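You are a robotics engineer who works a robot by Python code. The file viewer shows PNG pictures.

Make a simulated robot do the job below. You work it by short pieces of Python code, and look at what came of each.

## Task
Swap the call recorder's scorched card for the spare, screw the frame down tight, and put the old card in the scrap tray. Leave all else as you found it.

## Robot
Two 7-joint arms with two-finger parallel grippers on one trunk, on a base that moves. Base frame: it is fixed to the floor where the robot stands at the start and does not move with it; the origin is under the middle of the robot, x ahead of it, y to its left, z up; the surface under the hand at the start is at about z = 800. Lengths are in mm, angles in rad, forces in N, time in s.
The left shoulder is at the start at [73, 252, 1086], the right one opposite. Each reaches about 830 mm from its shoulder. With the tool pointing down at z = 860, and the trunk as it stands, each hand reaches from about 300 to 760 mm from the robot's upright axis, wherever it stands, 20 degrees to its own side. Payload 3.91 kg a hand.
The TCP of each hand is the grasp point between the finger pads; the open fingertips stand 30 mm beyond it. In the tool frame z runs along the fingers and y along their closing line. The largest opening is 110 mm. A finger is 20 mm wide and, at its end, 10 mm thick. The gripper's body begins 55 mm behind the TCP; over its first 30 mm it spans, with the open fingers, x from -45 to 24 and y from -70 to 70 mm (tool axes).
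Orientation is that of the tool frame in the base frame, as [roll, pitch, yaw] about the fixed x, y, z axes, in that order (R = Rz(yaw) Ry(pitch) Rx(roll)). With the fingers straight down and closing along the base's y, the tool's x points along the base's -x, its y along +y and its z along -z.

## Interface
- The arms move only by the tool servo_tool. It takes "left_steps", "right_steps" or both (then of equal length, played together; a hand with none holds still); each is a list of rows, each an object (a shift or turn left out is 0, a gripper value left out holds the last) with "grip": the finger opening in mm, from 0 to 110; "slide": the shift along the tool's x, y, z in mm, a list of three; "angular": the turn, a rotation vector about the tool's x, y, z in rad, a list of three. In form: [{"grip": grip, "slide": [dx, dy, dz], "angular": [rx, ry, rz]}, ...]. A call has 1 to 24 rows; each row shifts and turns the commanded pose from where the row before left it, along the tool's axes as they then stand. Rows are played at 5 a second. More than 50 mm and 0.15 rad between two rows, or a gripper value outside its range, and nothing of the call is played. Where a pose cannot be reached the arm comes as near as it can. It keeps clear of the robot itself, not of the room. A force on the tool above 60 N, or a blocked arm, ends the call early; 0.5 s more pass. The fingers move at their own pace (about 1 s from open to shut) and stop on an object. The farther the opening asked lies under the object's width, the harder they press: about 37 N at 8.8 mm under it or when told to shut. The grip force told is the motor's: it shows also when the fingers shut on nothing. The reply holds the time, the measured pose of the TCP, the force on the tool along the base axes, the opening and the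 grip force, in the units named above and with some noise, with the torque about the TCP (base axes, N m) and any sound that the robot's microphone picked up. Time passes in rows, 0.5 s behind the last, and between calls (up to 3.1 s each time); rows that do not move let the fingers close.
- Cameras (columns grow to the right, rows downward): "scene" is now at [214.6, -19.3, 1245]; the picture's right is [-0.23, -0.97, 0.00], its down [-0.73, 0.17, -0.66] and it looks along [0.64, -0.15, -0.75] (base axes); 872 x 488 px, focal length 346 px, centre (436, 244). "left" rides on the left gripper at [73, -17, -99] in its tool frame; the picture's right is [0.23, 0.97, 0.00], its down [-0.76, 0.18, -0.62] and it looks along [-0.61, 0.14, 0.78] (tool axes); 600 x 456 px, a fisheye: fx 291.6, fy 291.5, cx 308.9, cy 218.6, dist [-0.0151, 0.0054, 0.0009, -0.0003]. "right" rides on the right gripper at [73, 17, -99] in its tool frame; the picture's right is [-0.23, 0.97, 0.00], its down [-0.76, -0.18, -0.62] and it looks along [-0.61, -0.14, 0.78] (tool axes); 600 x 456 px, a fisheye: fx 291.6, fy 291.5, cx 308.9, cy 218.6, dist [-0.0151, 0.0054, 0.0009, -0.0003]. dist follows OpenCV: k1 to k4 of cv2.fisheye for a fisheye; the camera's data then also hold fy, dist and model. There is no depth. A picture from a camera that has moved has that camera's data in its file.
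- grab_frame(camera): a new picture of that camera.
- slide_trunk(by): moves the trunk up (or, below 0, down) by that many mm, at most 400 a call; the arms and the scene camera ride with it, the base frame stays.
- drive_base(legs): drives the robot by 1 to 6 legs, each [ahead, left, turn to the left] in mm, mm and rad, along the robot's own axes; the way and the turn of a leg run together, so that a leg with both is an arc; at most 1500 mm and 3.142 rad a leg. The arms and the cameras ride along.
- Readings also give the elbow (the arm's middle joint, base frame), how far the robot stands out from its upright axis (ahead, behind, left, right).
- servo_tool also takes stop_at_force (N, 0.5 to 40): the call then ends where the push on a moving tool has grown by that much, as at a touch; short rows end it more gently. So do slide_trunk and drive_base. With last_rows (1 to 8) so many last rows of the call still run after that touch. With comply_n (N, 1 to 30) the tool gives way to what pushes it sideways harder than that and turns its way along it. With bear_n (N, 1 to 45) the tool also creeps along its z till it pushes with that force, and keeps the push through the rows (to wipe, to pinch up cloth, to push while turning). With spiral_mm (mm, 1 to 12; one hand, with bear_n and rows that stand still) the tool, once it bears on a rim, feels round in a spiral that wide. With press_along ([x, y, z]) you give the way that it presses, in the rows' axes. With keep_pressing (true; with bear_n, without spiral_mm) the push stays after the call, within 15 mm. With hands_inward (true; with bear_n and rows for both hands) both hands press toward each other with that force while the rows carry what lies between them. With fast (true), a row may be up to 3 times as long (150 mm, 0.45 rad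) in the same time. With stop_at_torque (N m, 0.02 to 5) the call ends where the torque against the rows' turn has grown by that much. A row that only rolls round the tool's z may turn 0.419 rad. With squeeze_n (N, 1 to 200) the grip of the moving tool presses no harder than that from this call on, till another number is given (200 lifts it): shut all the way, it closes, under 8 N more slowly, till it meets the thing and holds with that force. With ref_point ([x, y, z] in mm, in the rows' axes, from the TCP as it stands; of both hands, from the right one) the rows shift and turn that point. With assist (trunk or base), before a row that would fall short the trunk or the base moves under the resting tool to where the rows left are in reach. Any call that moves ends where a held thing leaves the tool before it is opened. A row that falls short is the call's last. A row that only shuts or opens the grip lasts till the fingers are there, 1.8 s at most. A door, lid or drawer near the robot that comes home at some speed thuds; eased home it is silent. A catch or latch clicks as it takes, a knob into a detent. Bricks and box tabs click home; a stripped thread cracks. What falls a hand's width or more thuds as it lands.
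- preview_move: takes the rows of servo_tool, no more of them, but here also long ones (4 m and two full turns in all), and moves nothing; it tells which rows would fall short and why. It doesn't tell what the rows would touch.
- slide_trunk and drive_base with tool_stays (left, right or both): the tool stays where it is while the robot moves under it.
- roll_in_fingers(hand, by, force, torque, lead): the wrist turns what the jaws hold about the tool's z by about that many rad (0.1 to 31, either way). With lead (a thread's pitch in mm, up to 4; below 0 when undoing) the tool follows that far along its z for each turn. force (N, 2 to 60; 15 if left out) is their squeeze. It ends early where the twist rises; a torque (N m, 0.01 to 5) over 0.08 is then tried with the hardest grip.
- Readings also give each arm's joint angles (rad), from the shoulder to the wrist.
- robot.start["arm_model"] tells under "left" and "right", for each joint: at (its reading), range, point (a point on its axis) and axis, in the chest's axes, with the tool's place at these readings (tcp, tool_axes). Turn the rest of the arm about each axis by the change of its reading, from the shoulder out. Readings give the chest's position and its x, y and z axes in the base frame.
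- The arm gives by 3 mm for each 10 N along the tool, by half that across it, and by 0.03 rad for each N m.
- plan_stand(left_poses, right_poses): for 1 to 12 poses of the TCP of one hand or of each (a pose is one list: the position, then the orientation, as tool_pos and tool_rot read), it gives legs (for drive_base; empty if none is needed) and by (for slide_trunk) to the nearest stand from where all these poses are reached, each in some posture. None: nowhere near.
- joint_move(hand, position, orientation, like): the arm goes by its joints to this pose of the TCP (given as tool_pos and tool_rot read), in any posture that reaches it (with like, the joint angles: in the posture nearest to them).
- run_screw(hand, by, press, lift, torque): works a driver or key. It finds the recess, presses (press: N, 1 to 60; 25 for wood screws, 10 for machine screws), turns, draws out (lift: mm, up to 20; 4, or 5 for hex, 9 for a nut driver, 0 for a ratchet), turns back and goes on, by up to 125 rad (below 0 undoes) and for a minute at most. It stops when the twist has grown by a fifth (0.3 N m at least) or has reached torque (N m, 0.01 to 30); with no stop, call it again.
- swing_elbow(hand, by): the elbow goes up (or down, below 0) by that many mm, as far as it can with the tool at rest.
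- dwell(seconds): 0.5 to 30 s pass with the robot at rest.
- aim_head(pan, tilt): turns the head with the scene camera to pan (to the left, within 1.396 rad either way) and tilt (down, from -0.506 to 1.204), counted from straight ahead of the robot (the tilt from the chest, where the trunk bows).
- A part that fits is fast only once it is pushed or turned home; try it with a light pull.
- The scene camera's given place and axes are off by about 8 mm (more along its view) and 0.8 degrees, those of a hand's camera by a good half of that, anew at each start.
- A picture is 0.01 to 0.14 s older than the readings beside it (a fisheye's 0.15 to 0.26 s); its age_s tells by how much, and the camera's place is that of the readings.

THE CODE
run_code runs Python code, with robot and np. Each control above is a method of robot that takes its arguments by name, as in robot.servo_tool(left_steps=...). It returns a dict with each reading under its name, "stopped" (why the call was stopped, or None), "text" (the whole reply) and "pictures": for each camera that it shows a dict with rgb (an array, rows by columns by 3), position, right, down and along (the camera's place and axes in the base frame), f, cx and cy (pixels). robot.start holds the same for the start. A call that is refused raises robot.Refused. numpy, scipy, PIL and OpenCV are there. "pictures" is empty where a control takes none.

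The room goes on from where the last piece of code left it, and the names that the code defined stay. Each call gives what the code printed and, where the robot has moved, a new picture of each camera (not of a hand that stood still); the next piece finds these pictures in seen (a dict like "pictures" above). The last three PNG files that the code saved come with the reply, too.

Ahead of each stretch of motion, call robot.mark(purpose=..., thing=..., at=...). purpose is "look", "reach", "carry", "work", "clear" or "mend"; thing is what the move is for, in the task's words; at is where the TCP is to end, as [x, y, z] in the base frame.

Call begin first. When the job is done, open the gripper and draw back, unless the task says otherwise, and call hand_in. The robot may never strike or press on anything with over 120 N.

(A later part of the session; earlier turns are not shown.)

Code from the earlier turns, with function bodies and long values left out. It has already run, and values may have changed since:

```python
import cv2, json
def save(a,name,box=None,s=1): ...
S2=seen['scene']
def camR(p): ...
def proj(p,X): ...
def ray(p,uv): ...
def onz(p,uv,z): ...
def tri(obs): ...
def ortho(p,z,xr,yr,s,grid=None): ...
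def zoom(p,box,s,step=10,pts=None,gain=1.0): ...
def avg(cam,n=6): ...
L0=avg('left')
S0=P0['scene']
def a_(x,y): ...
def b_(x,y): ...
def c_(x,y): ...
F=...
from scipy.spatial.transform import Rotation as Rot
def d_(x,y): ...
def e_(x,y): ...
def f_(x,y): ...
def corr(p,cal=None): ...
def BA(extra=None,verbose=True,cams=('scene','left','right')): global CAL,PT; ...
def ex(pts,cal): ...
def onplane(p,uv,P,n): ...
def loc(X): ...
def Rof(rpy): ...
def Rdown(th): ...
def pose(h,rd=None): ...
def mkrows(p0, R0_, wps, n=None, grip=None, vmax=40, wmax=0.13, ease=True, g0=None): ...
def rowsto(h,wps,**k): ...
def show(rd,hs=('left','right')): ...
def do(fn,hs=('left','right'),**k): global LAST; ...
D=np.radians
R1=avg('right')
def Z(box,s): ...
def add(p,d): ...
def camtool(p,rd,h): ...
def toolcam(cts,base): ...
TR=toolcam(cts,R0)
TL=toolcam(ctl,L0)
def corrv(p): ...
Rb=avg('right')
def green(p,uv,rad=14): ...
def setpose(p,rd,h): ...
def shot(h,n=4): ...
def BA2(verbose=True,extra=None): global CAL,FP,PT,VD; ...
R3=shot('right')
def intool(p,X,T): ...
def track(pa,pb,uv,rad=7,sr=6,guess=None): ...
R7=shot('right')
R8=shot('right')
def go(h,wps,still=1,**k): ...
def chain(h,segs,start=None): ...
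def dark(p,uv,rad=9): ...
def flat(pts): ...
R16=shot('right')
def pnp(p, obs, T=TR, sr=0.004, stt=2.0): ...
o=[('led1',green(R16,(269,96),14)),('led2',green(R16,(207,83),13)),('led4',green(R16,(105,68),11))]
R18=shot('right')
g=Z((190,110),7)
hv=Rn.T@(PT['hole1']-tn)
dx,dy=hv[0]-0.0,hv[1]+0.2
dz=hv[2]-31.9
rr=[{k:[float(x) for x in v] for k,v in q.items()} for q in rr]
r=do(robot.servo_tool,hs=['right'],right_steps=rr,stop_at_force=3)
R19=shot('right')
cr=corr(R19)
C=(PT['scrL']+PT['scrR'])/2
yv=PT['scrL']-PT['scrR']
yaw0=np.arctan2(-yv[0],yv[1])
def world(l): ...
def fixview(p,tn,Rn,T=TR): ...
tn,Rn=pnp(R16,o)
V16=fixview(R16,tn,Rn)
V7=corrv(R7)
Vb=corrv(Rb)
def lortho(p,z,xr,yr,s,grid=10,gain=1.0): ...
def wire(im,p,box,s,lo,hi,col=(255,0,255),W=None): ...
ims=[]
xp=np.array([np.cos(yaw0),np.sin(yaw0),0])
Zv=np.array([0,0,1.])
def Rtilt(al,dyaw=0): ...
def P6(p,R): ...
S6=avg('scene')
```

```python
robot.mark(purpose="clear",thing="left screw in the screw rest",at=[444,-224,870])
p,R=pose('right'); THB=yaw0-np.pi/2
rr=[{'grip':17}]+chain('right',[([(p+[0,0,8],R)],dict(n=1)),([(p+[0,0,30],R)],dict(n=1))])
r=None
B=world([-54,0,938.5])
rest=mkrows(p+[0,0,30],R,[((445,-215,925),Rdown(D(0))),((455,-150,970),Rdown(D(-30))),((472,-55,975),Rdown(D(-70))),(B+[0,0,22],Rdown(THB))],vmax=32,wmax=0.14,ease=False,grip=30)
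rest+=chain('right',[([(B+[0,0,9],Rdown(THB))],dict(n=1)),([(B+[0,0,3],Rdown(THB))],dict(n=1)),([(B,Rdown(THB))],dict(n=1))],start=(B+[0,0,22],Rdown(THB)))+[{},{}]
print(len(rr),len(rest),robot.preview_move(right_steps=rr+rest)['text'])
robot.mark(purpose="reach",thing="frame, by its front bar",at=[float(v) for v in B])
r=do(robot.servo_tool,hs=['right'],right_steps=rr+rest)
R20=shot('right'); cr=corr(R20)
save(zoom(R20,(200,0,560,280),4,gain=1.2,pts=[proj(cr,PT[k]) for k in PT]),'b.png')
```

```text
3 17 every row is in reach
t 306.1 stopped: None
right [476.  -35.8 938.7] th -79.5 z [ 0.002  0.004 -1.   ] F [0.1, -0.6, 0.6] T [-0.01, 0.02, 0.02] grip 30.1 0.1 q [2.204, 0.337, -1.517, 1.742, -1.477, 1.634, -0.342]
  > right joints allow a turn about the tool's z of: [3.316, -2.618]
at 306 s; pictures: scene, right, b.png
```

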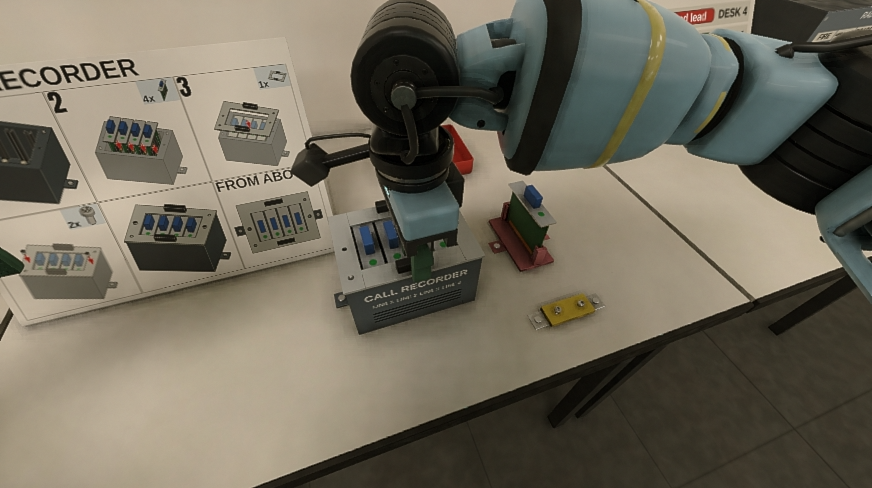

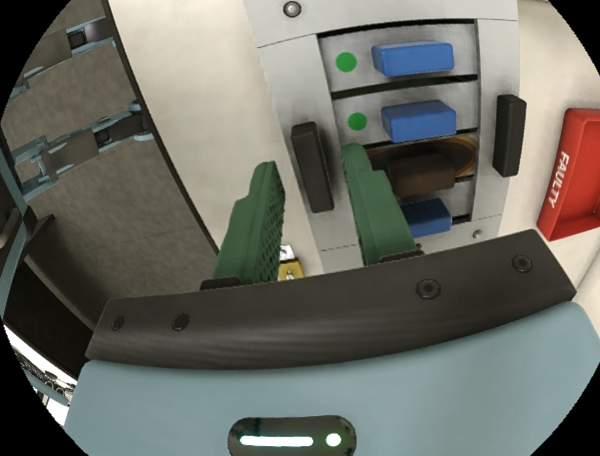

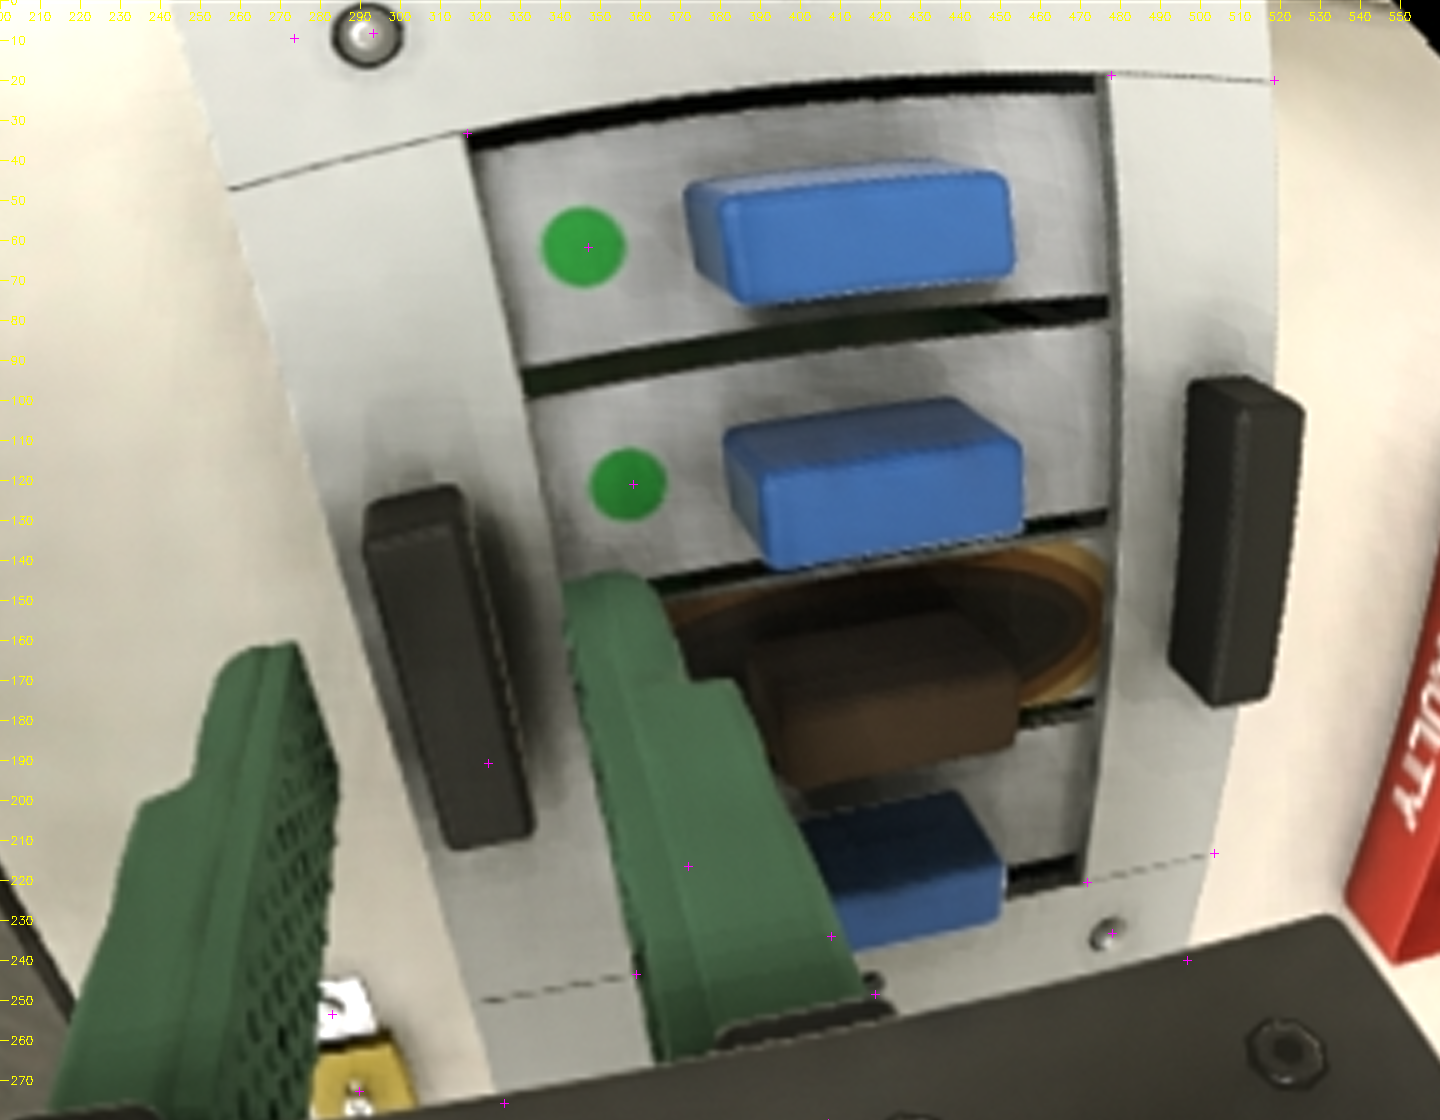

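```python
g=Z((200,0),4)
o20=[('led1',green(R20,(346,62),14)),('led2',green(R20,(357,121),13)),('pinL',g(367,35)),('pinR',g(1107,934)),('winFL',g(465,133)),('winBL',g(1108,73)),('winBR',g(1084,883))]
tn,Rn=pnp(R20,o20); V20=fixview(R20,tn,Rn)
print('tool local',loc(tn).round(2),'yaw',np.degrees(np.arctan2(-Rn[1,0],-Rn[0,0])-yaw0)+90,'z',Rn[:,2].round(4))
box=(260,100,360,230); im=zoom(R20,box,8,gain=1.5); wire(im,V20,box,8,(-59.5,-22,903.5),(-48,22,915.5)); save(im,'a.png')
d=Rn.T@(world([-53.7,0,935.9])-tn); print(d)
robot.mark(purpose="reach",thing="frame, by its front bar",at=[float(v) for v in world([-53.7,0,935.9])])
r=do(robot.servo_tool,hs=['right'],right_steps=[{'slide':[float(v) for v in d],'grip':18},{'grip':0},{},{},{}])
R21=shot('right')
```

```text
pnp shift [ 0.65 -0.01  0.01] [ 0.6 -0.3 -0.8] res [0.19 0.28 0.5  0.4  0.83 0.42 0.21]
tool local [-54.32  -1.3  938.71] yaw 0.2701632945625789 z [ 0.0013  0.004  -1.    ]
[1.28268097 0.62357121 2.82061417]
t 307.3 stopped: None
right [477.  -32.5 937.2] th -79.5 z [ 0.002  0.004 -1.   ] F [1.8, 0.9, 0.9] T [0.04, -0.03, -0.02] grip 11.2 36.8 q [2.201, 0.333, -1.518, 1.74, -1.482, 1.63, -0.342]
  > right joints allow a turn about the tool's z of: [3.316, -2.618]
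at 307 s; pictures: scene, right, a.png
```

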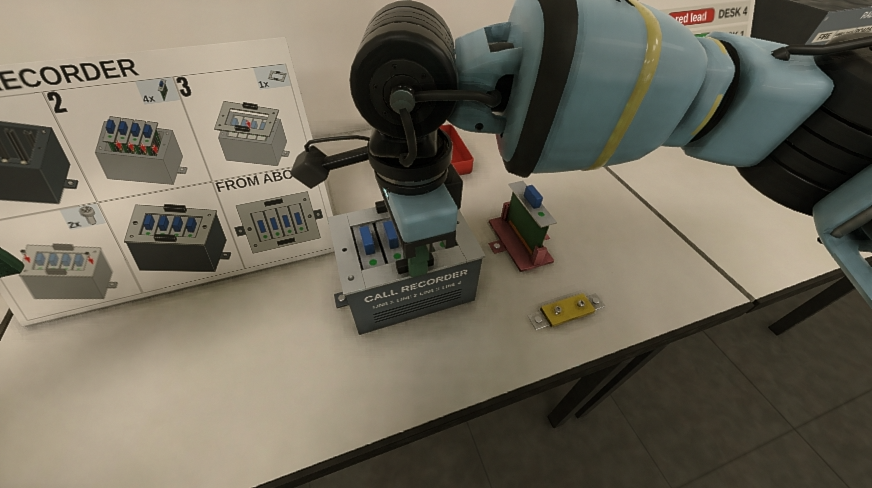

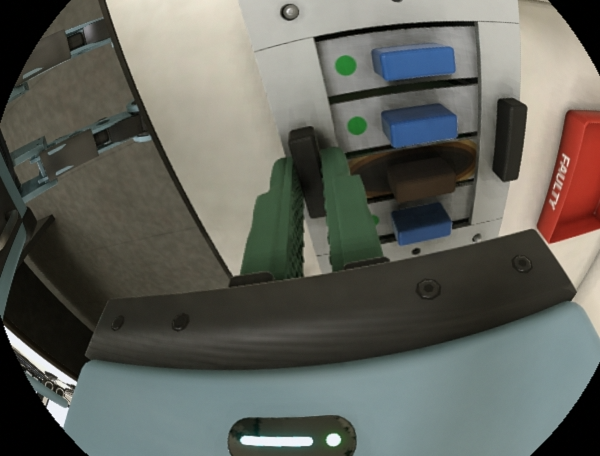

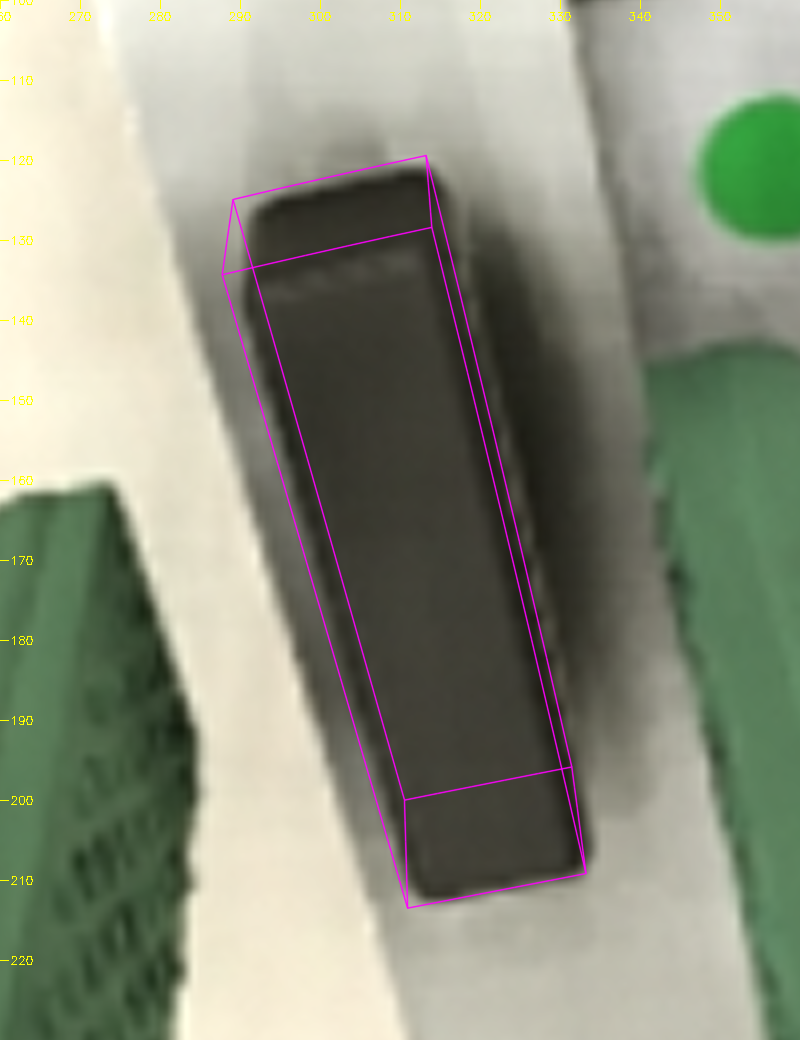

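```python
o21=[('led1',green(R21,(345,65),14)),('led2',green(R21,(357,125),13)),('pinL',track(R20,R21,g(367,35),rad=9,guess=(290,11))[0]),('pinR',track(R20,R21,g(1107,934),rad=6,guess=(477,238))[0])]
tnF,RnF=pnp(R21,o21); print(loc(tnF).round(2)); FRAME_READ=pose('right')
robot.mark(purpose="carry",thing="frame, off the recorder to the bench",at=[float(v) for v in world([-73,-362,836])])
rr=[{'slide':[0,0.25,-1.5]},{'slide':[0,0,-2.5]},{'slide':[0,0,-4]},{'slide':[0,0,-7]},{'slide':[0,0,-10]},{'slide':[0,0,-10]},{'slide':[0,0,-8]},{}]
r=do(robot.servo_tool,hs=['right'],right_steps=rr,stop_at_force=15)
R22=shot('right')
save(np.hstack([zoom(R21,(230,0,550,280),2.4),zoom(R22,(230,0,550,280),2.4)]),'a.png')
```

```text
pnp shift [ 0.27 -1.81 -0.55] [ 0.1 -1.2  0.1] res [0.47 0.28 0.51 0.25]
[-5.3440e+01  7.0000e-02  9.3665e+02]
t 309.7 stopped: None
right [477.2 -34.  978.5] th -79.5 z [-0.     0.004 -1.   ] F [0.4, 1.0, -2.2] T [0.02, 0.06, 0.01] grip 11.2 37.4 q [2.26, 0.323, -1.468, 1.703, -1.414, 1.696, -0.354]
  > right joints allow a turn about the tool's z of: [3.665, -2.618]
at 310 s; pictures: scene, right, a.png
```

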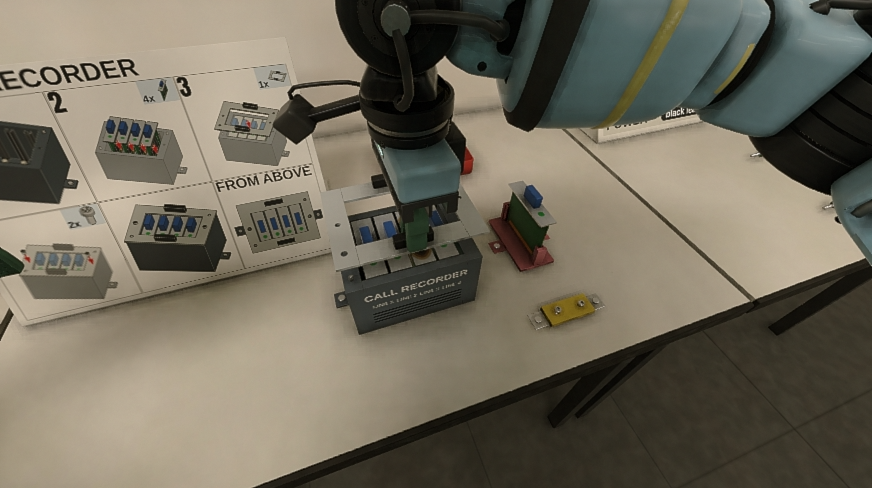

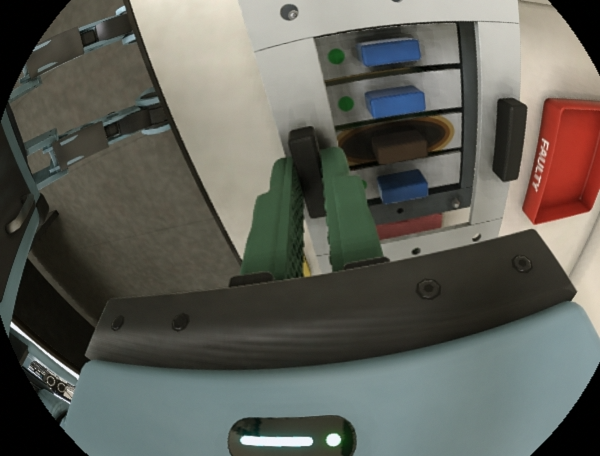

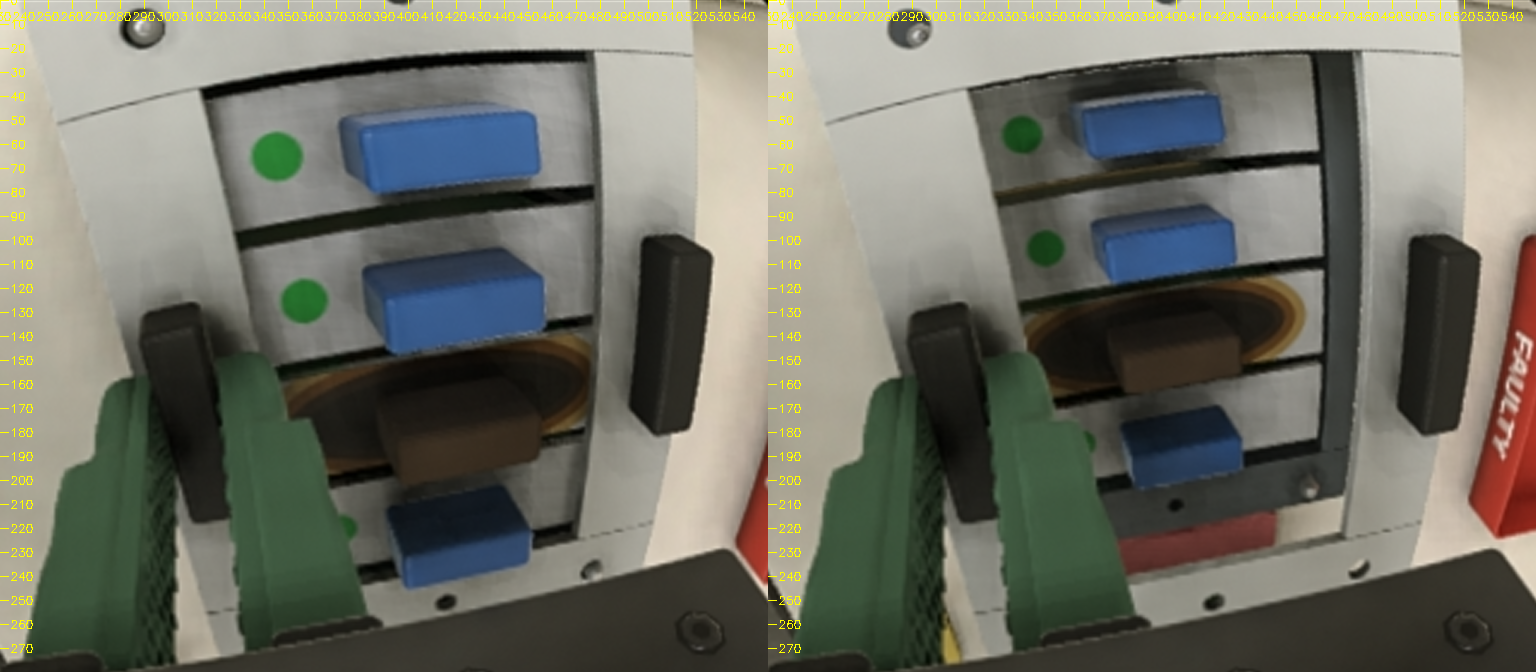

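```python
p,R=pose('right')
Wp=lambda x,y,z:(world([x,y,z]),R)
rr=chain('right',[([Wp(-56,-15,982)],dict(n=1)),([Wp(-70,-310,975),Wp(-73,-350,945),Wp(-73,-362,900),Wp(-73,-362,866)],dict(vmax=42,ease=False)),([Wp(-73,-362,853)],dict(n=1)),([Wp(-73,-362,848)],dict(n=1))])
print(len(rr),robot.preview_move(right_steps=rr)['text'])
r=do(robot.servo_tool,hs=['right'],right_steps=rr)
r=do(robot.servo_tool,hs=['right'],right_steps=[{'slide':[0,0,2.5]}]*3+[{'slide':[0,0,1.2]}]*9,stop_at_force=3)
R23=shot('right')
```

```text
14 every row is in reach
t 313.0 stopped: None
right [ 521.6 -393.8  850.5] th -79.6 z [-0.004  0.003 -1.   ] F [-0.2, -0.4, -0.7] T [-0.01, 0.05, 0.02] grip 11.2 36.9 q [1.976, 1.107, -1.531, 1.677, -1.634, 1.499, -1.182]
  > right joints allow a turn about the tool's z of: [4.189, -1.745]
t 315.6 stopped: stopped in row 11 (right hand): the force on the tool changed by as much as was asked; the commanded pose now lies on the row's line, as far along as the tool got
right [ 521.2 -396.   836.8] th -79.5 z [ 0.001  0.004 -1.   ] F [0.6, -0.2, 0.9] T [0.08, -0.08, -0.04] grip 11.2 37.0 q [1.95, 1.105, -1.536, 1.67, -1.649, 1.47, -1.183]
  > right joints allow a turn about the tool's z of: [4.189, -1.745]
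  > stopped in row 11 (right hand): the force on the tool changed by as much as was asked; the commanded pose now lies on the row's line, as far along as the tool got
at 316 s; pictures: scene, right
```

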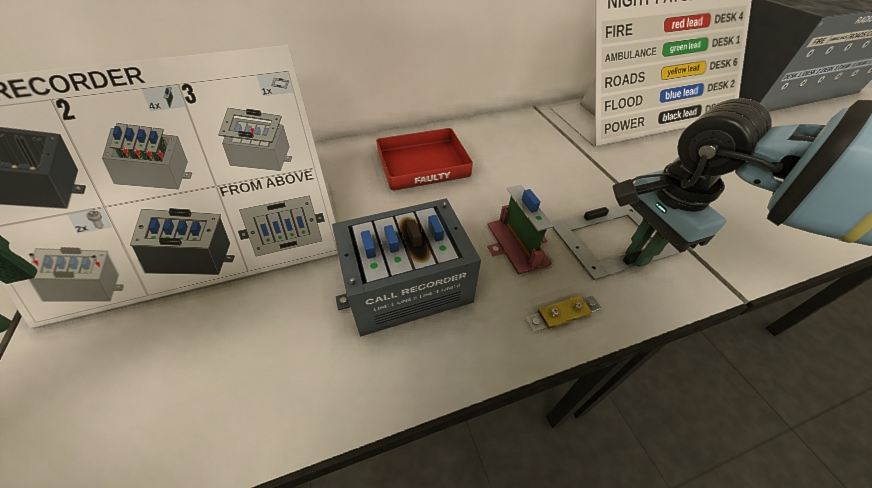

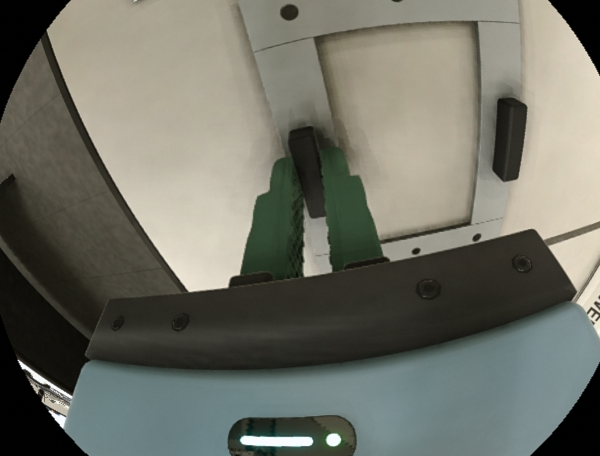

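```python
PARK=pose('right'); 
robot.mark(purpose="clear",thing="frame on the bench",at=[521,-396,900])
p,R=pose('right')
rr=[{'grip':26}]+chain('right',[([(p+[0,0,10],R)],dict(n=1)),([(p+[0,0,35],R)],dict(n=1))])
RS=Rdown(yaw0); RB=Rdown(THB)
rest=mkrows(p+[0,0,35],R,[(world([-62,-350,925]),Rdown(THB+0.25)),(world([-20,-280,965]),Rdown(THB+0.9)),(world([16,-208,968]),Rdown(yaw0-0.1))],n=12,ease=False,grip=22)
rest+=chain('right',[([(world([20,-201,958]),RS)],dict(n=1)),([(world([20,-201,953]),RS)],dict(n=1))],start=(world([16,-208,968]),Rdown(yaw0-0.1)))+[{},{}]
lrest=chain('left',[([(world([-20,60,1000]),RB),(world([-3,-5,985]),RB)],dict(n=12,grip=46)),([(world([0,-15,972]),RB)],dict(n=1)),([(world([0,-15,966]),RB)],dict(n=1))])+[{},{}]
print(robot.preview_move(right_steps=rr+rest,left_steps=[{}]*3+lrest)['text'])
robot.mark(purpose="reach",thing="scorched card (left hand) and spare card (right hand)",at=[float(v) for v in world([0,-15,934])])
r=do(robot.servo_tool,right_steps=rr+rest,left_steps=[{}]*3+lrest)
R24=shot('right'); L2=shot('left')
save(zoom(L2,(170,0,450,280),5,gain=1.4,pts=[proj(corr(L2),PT[k]) for k in PT]),'a.png')
save(zoom(R24,(200,20,430,280),5,gain=1.2,pts=[proj(corr(R24),PT[k]) for k in PT]),'b.png')
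```

```text
every row is in reach
t 319.8 stopped: None
left [532.8 -40.9 965.4] th -79.5 z [ 0.     0.002 -1.   ] F [-0.9, -0.7, -0.8] T [-0.01, 0.04, -0.01] grip 46.3 0.0 q [2.231, 0.049, -1.527, 1.279, 1.674, -1.653, -0.154]
right [ 584.5 -217.9  952.8] th 10.2 z [ 0.004 -0.012 -1.   ] F [-0.1, 0.3, 0.7] T [-0.02, -0.02, 0.01] grip 22.4 0.1 q [2.147, 0.627, -1.463, 1.466, -1.562, 1.71, -2.478]
  > left joints allow a turn about the tool's z of: [2.793, -3.142]
  > right joints allow a turn about the tool's z of: [5.411, -0.524]
at 320 s; pictures: scene, right, left, a.png, b.png
```

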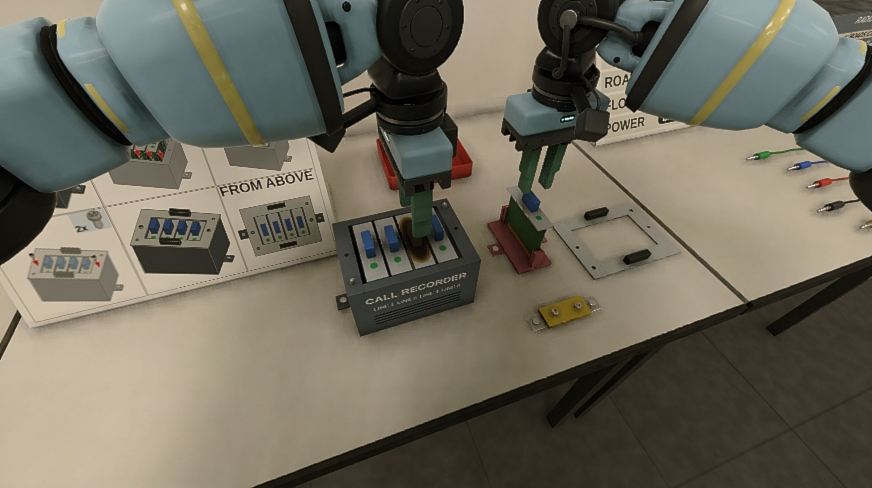

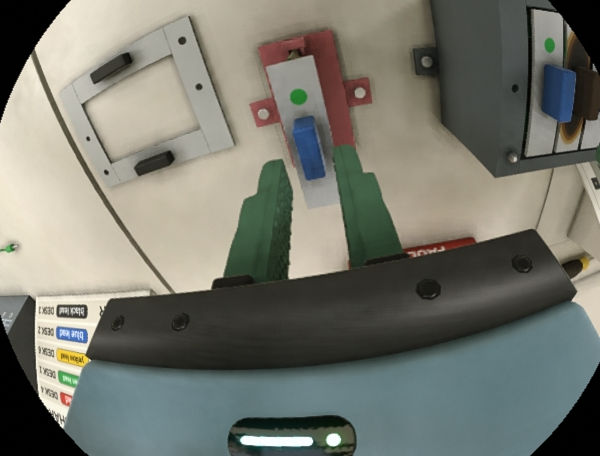

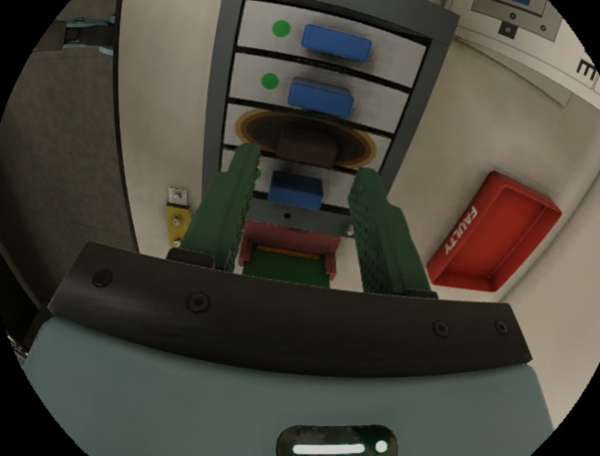

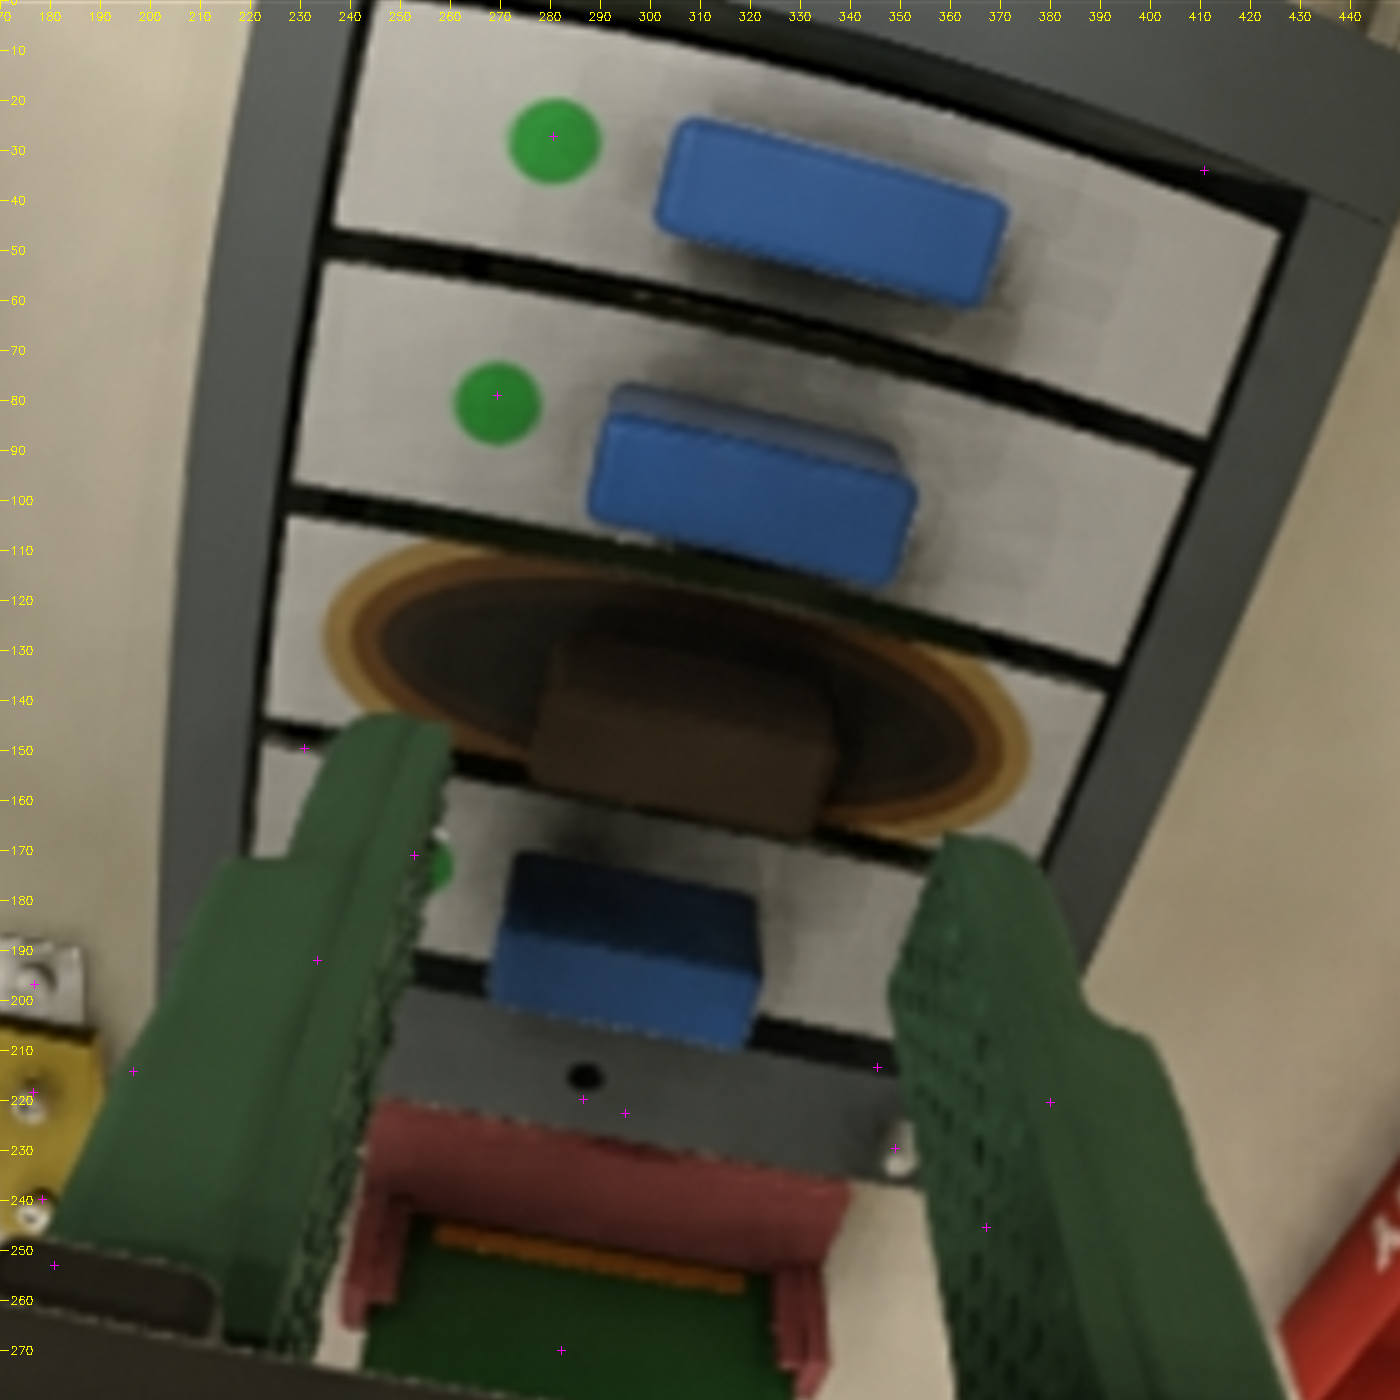

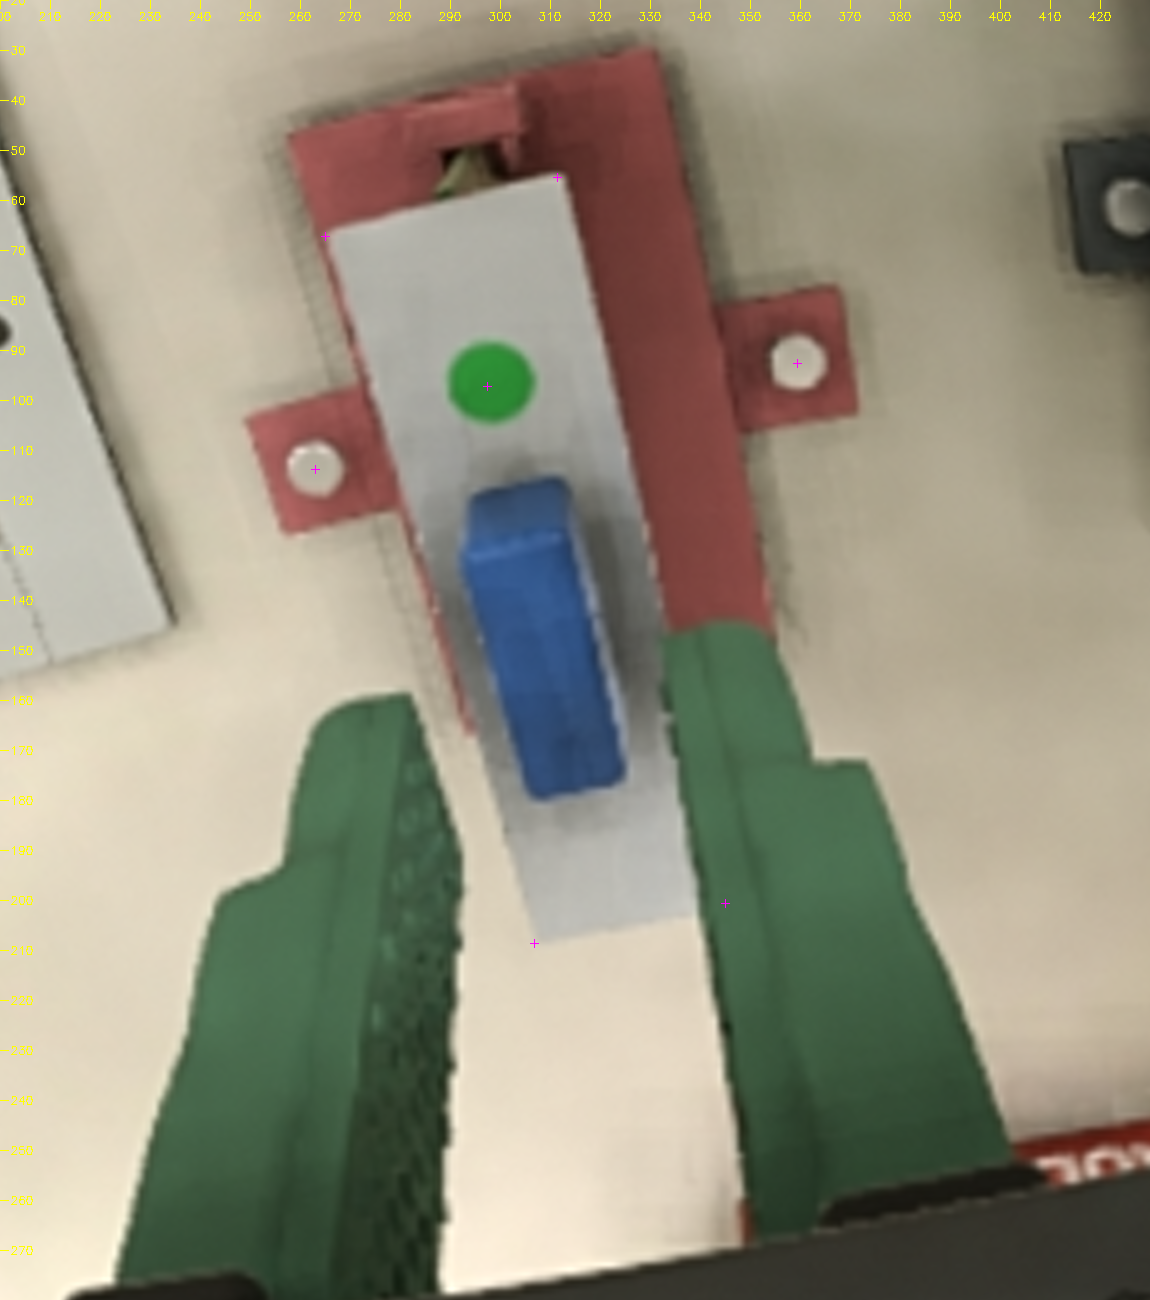

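```python
save(zoom(R24,(500,140,600,320),7,gain=1.2),'a.png')
for uv in [(578,266),(568,268),(588,262)]:
    print(onz(corr(R24),uv,810).round(),ray(corr(R24),uv)[1].round(3))
save(np.hstack([zoom(L0,(165,120,215,180),10,gain=1.8),zoom(L0,(390,165,440,225),10,gain=1.8),zoom(L2,(235,130,285,190),10,gain=1.8),zoom(L2,(335,155,385,215),10,gain=1.8)]),'b.png')
save(zoom(L2,(400,0,600,320),4,gain=1.6),'c.png')
```

```text
[851. 279. 810.] [ 0.523  0.769 -0.368]
[850. 244. 810.] [ 0.544  0.746 -0.384]
[846. 310. 810.] [ 0.497  0.791 -0.356]
at 320 s; pictures: a.png, b.png, c.png
```

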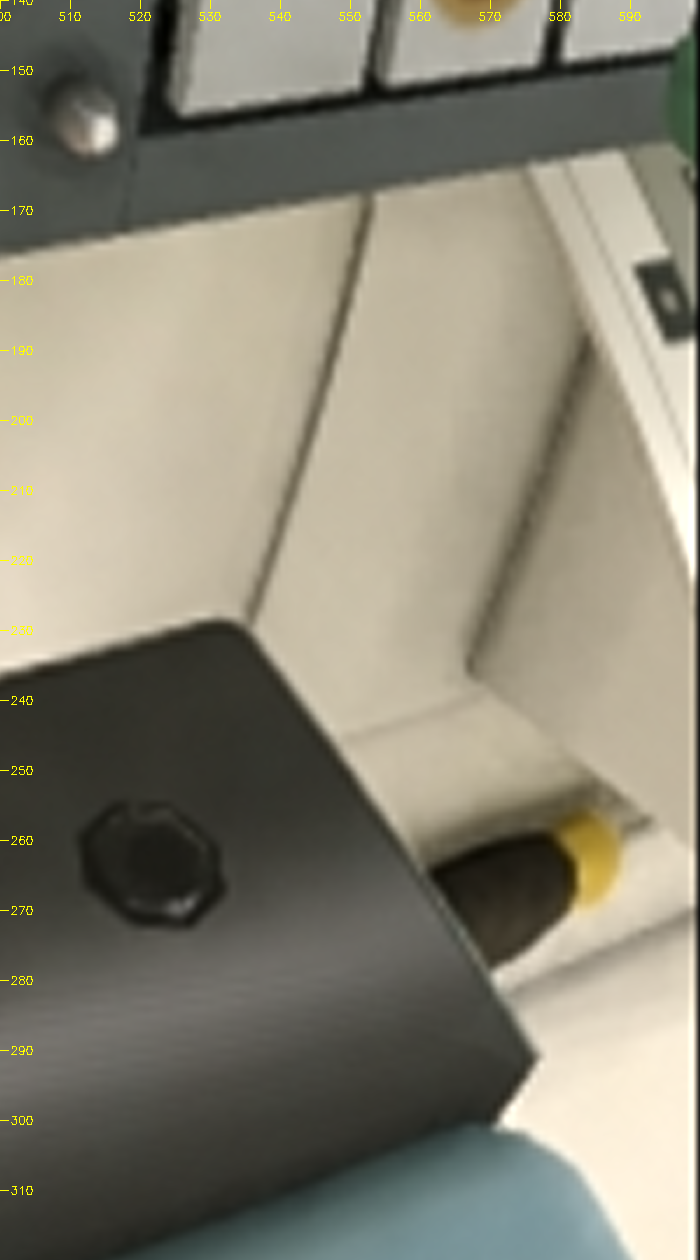

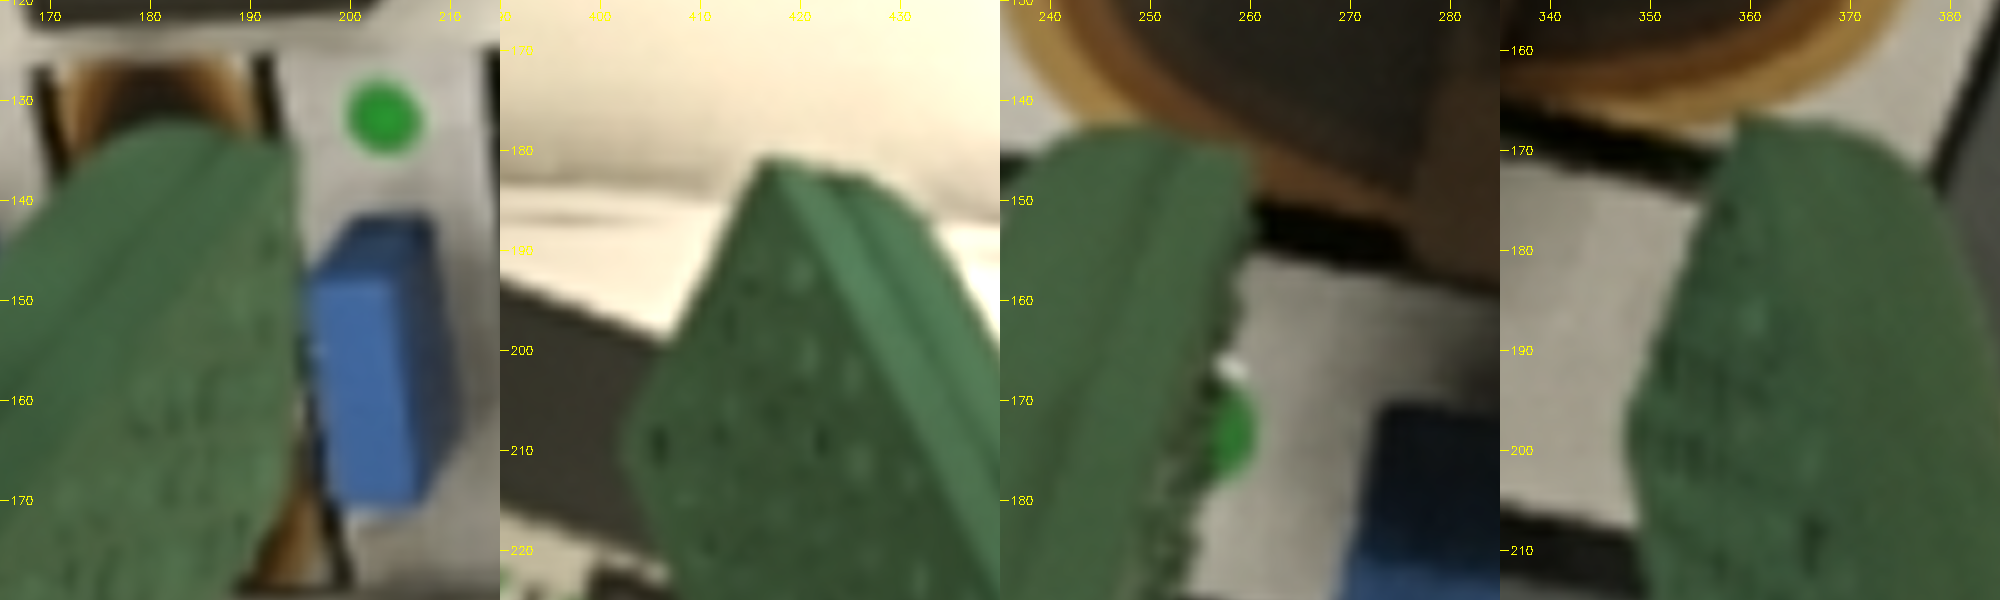

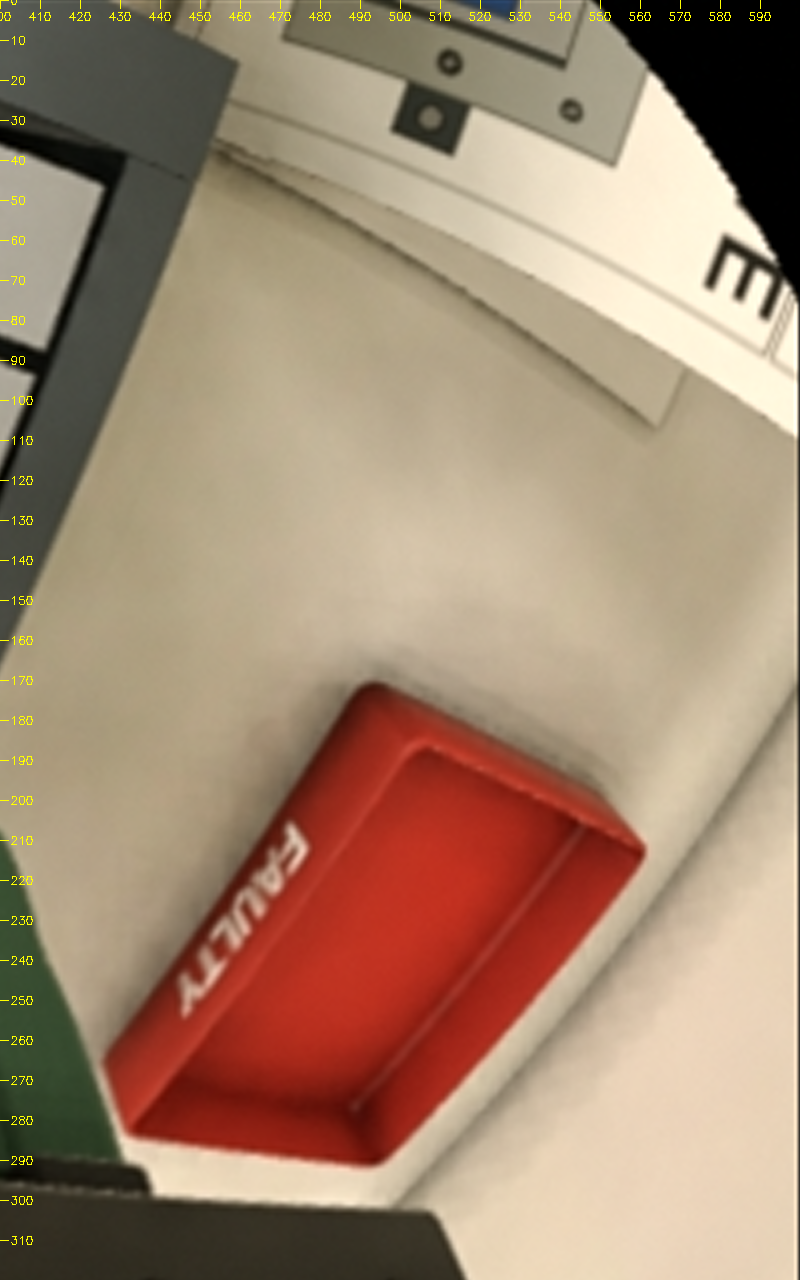

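```python
FINGL=[(110,-1,1,(194.3,135.2)),(110,-1,-1,(194.3,168)),(110,1,1,(416.3,180.3)),(110,1,-1,(402,210)),(46.3,-1,1,(260.2,145.5)),(46.3,1,1,(358.7,166.3)),(46.3,1,-1,(347.7,198.5))]
g=Z((170,0),5); g2=Z((200,20),5)
add(L2,dict(led1=green(L2,(281,28),13),led2=green(L2,(269.6,80.7),12),boltY1=(176.6,196.3),thrR=g(586,1077)))
add(R24,dict(ledS=green(R24,(298,96),12),boltS1=g2(798,362),boltS2=g2(316,468),sFL=g2(565,172),sFR=g2(327,232),sBR=g2(537,943),led4=green(R24,(549,45),9),thrR=dark(R24,(515,88),6)[0]))
add(R22,dict(led1=green(R22,(336,56),11),led2=green(R22,(346,103),11),thrR=dark(R22,(400,210),6)[0]))
for p in (L2,R24,R22): p['loose']=3
BA2(extra=flat,verbose=False)
C=(PT['scrL']+PT['scrR'])/2; yv=PT['scrL']-PT['scrR']; yaw0=np.arctan2(-yv[0],yv[1]); print(C,np.degrees(yaw0))
for k in ['led1','led2','led4','thrR','ledS','sFL','sFR','sBR','sBL','boltS1','boltS2']: print(k,loc(PT[k]).round(1),[round(float(np.linalg.norm(proj(corrv(p),PT[k])-uv)),1) for p,uv in F[k]])
print([ (proj(corr(TL),[sx*FP[0],sy*(g_/2+FP[2]),FP[1]])-uv).round(1).tolist() for g_,sy,sx,uv in FINGL])
print('handle3 base in left tool',intool(L2,world([0,-15,899.2]),TL).round(2),intool(L2,world([0,-15,919.2]),TL).round(2))
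V=corrv(L2); box=(200,0,440,230); im=zoom(L2,box,5,gain=1.8)
for y in (45,15,-15,-45):
    wire(im,V,box,5,(-15,y-5,899.2),(15,y+5,919.2)); wire(im,V,box,5,(-49,y-13,899.2),(49,y+13,899.2),col=(0,255,255))
save(im,'a.png')
V=corrv(R24); box=(240,20,380,230); im=zoom(R24,box,6,gain=1.1)
wire(im,V,box,6,(20-15,-201.2-5,886.4),(20+15,-201.2+5,906.4)); wire(im,V,box,6,(20-49,-201.2-13,886.4),(20+49,-201.2+13,886.4),col=(0,255,255)); save(im,'b.png')
```

```text
scene [ 1.6 -0.5 11.5] [ 0.19  0.88 -0.08]
left [ 1.2 -1.2  7.9] [-0.66  0.14 -0.18]
right [-2.2  1.6  8.3] [-0.11  0.31  0.59]
finger [ 9.61 29.9   0.79] [[0.0, 0.2], [0.2, 0.0], [0.0, 0.3], [0.3, -0.2], [0.0, 0.1], [-0.3, -0.0], [-0.0, -0.1], [0.2, 0.1], [0.2, 0.1]]
view dev [[0.0, 0.1, -0.2, 1.2, 0.5, 0.1], [0.1, 0.2, 0.0, -0.6, 0.2, 0.1], [0.2, 0.3, -0.1, -1.0, 2.3, 0.6], [0.8, 0.2, 0.0, -0.6, 1.4, -1.1], [0.1, 0.1, -0.2, 0.7, -2.4, 1.7], [-0.2, -0.2, -0.6, 0.9, -2.1, 0.1], [-0.7, -0.3, -0.0, 0.7, -1.8, -1.1], [-0.7, -0.3, 0.3, -0.3, -0.5, 0.8], [0.2, -0.2, -0.4, -2.7, 2.9, 1.4], [-0.4, 0.2, -0.2, -0.2, -0.5, -0.5], [-0.0, -0.4, 0.3, 0.5, 0.1, -0.3], [0.2, -0.1, 0.2, 0.1, 0.4, 0.0], [-0.0, 0.4, 0.1, -2.5, 0.7, 0.2], [0.1, -0.3, 0.5, 1.1, 0.2, -0.6], [-0.4, 0.1, 0.5, -0.0, 0.8, -0.9], [0.2, -0.6, -0.3, 1.5, 0.5, -0.0], [-0.2, 0.2, 0.1, -0.6, -0.6, 0.0]]
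[529.74602985 -24.96662857 905.05810889] 10.334741398590927
led1 [-27.7  45.1 899. ] [0.1, 0.2, 0.2, 0.2, 0.2, 0.1, 0.0, 0.3]
led2 [-27.7  15.2 899. ] [0.1, 0.1, 0.2, 0.1, 0.7, 0.3, 0.2, 0.0, 0.2, 0.1, 0.1]
led4 [-27.9 -44.7 899.1] [0.2, 0.3, 0.1, 0.2, 0.4, 0.3, 0.2, 0.1, 0.2, 0.2]
thrR [-2.000e-01 -7.390e+01  8.996e+02] [0.3, 0.2, 0.2]
ledS [  -8.2 -201.1  886.4] [0.2, 0.5, 0.1, 0.3, 0.2, 0.6, 0.2]
sFL [ -29.7 -187.7  885.6] [0.1, 0.1, 0.2, 0.5, 0.7, 0.3]
sFR [ -29.6 -213.8  885.3] [0.3, 0.3, 0.5, 0.2, 0.1]
sBR [  69.1 -214.7  885.1] [0.1, 0.1, 0.2]
sBL [  67.1 -187.9  887.1] [0.1, 0.2, 0.2, 0.3, 0.3]
boltS1 [  19.8 -158.   803.8] [0.2, 0.2, 0.3, 0.3, 0.2, 0.5, 0.1]
boltS2 [  19.6 -242.2  803.6] [0.1, 0.3, 0.1]
[[0.5, -0.4], [-0.5, 1.3], [0.1, 0.3], [-0.1, -0.5], [-0.1, -0.0], [0.5, -0.1], [-0.5, -0.6]]
handle3 base in left tool [ 1.83 -0.45 66.58] [ 1.83 -0.41 46.58]
at 320 s; pictures: a.png, b.png
```

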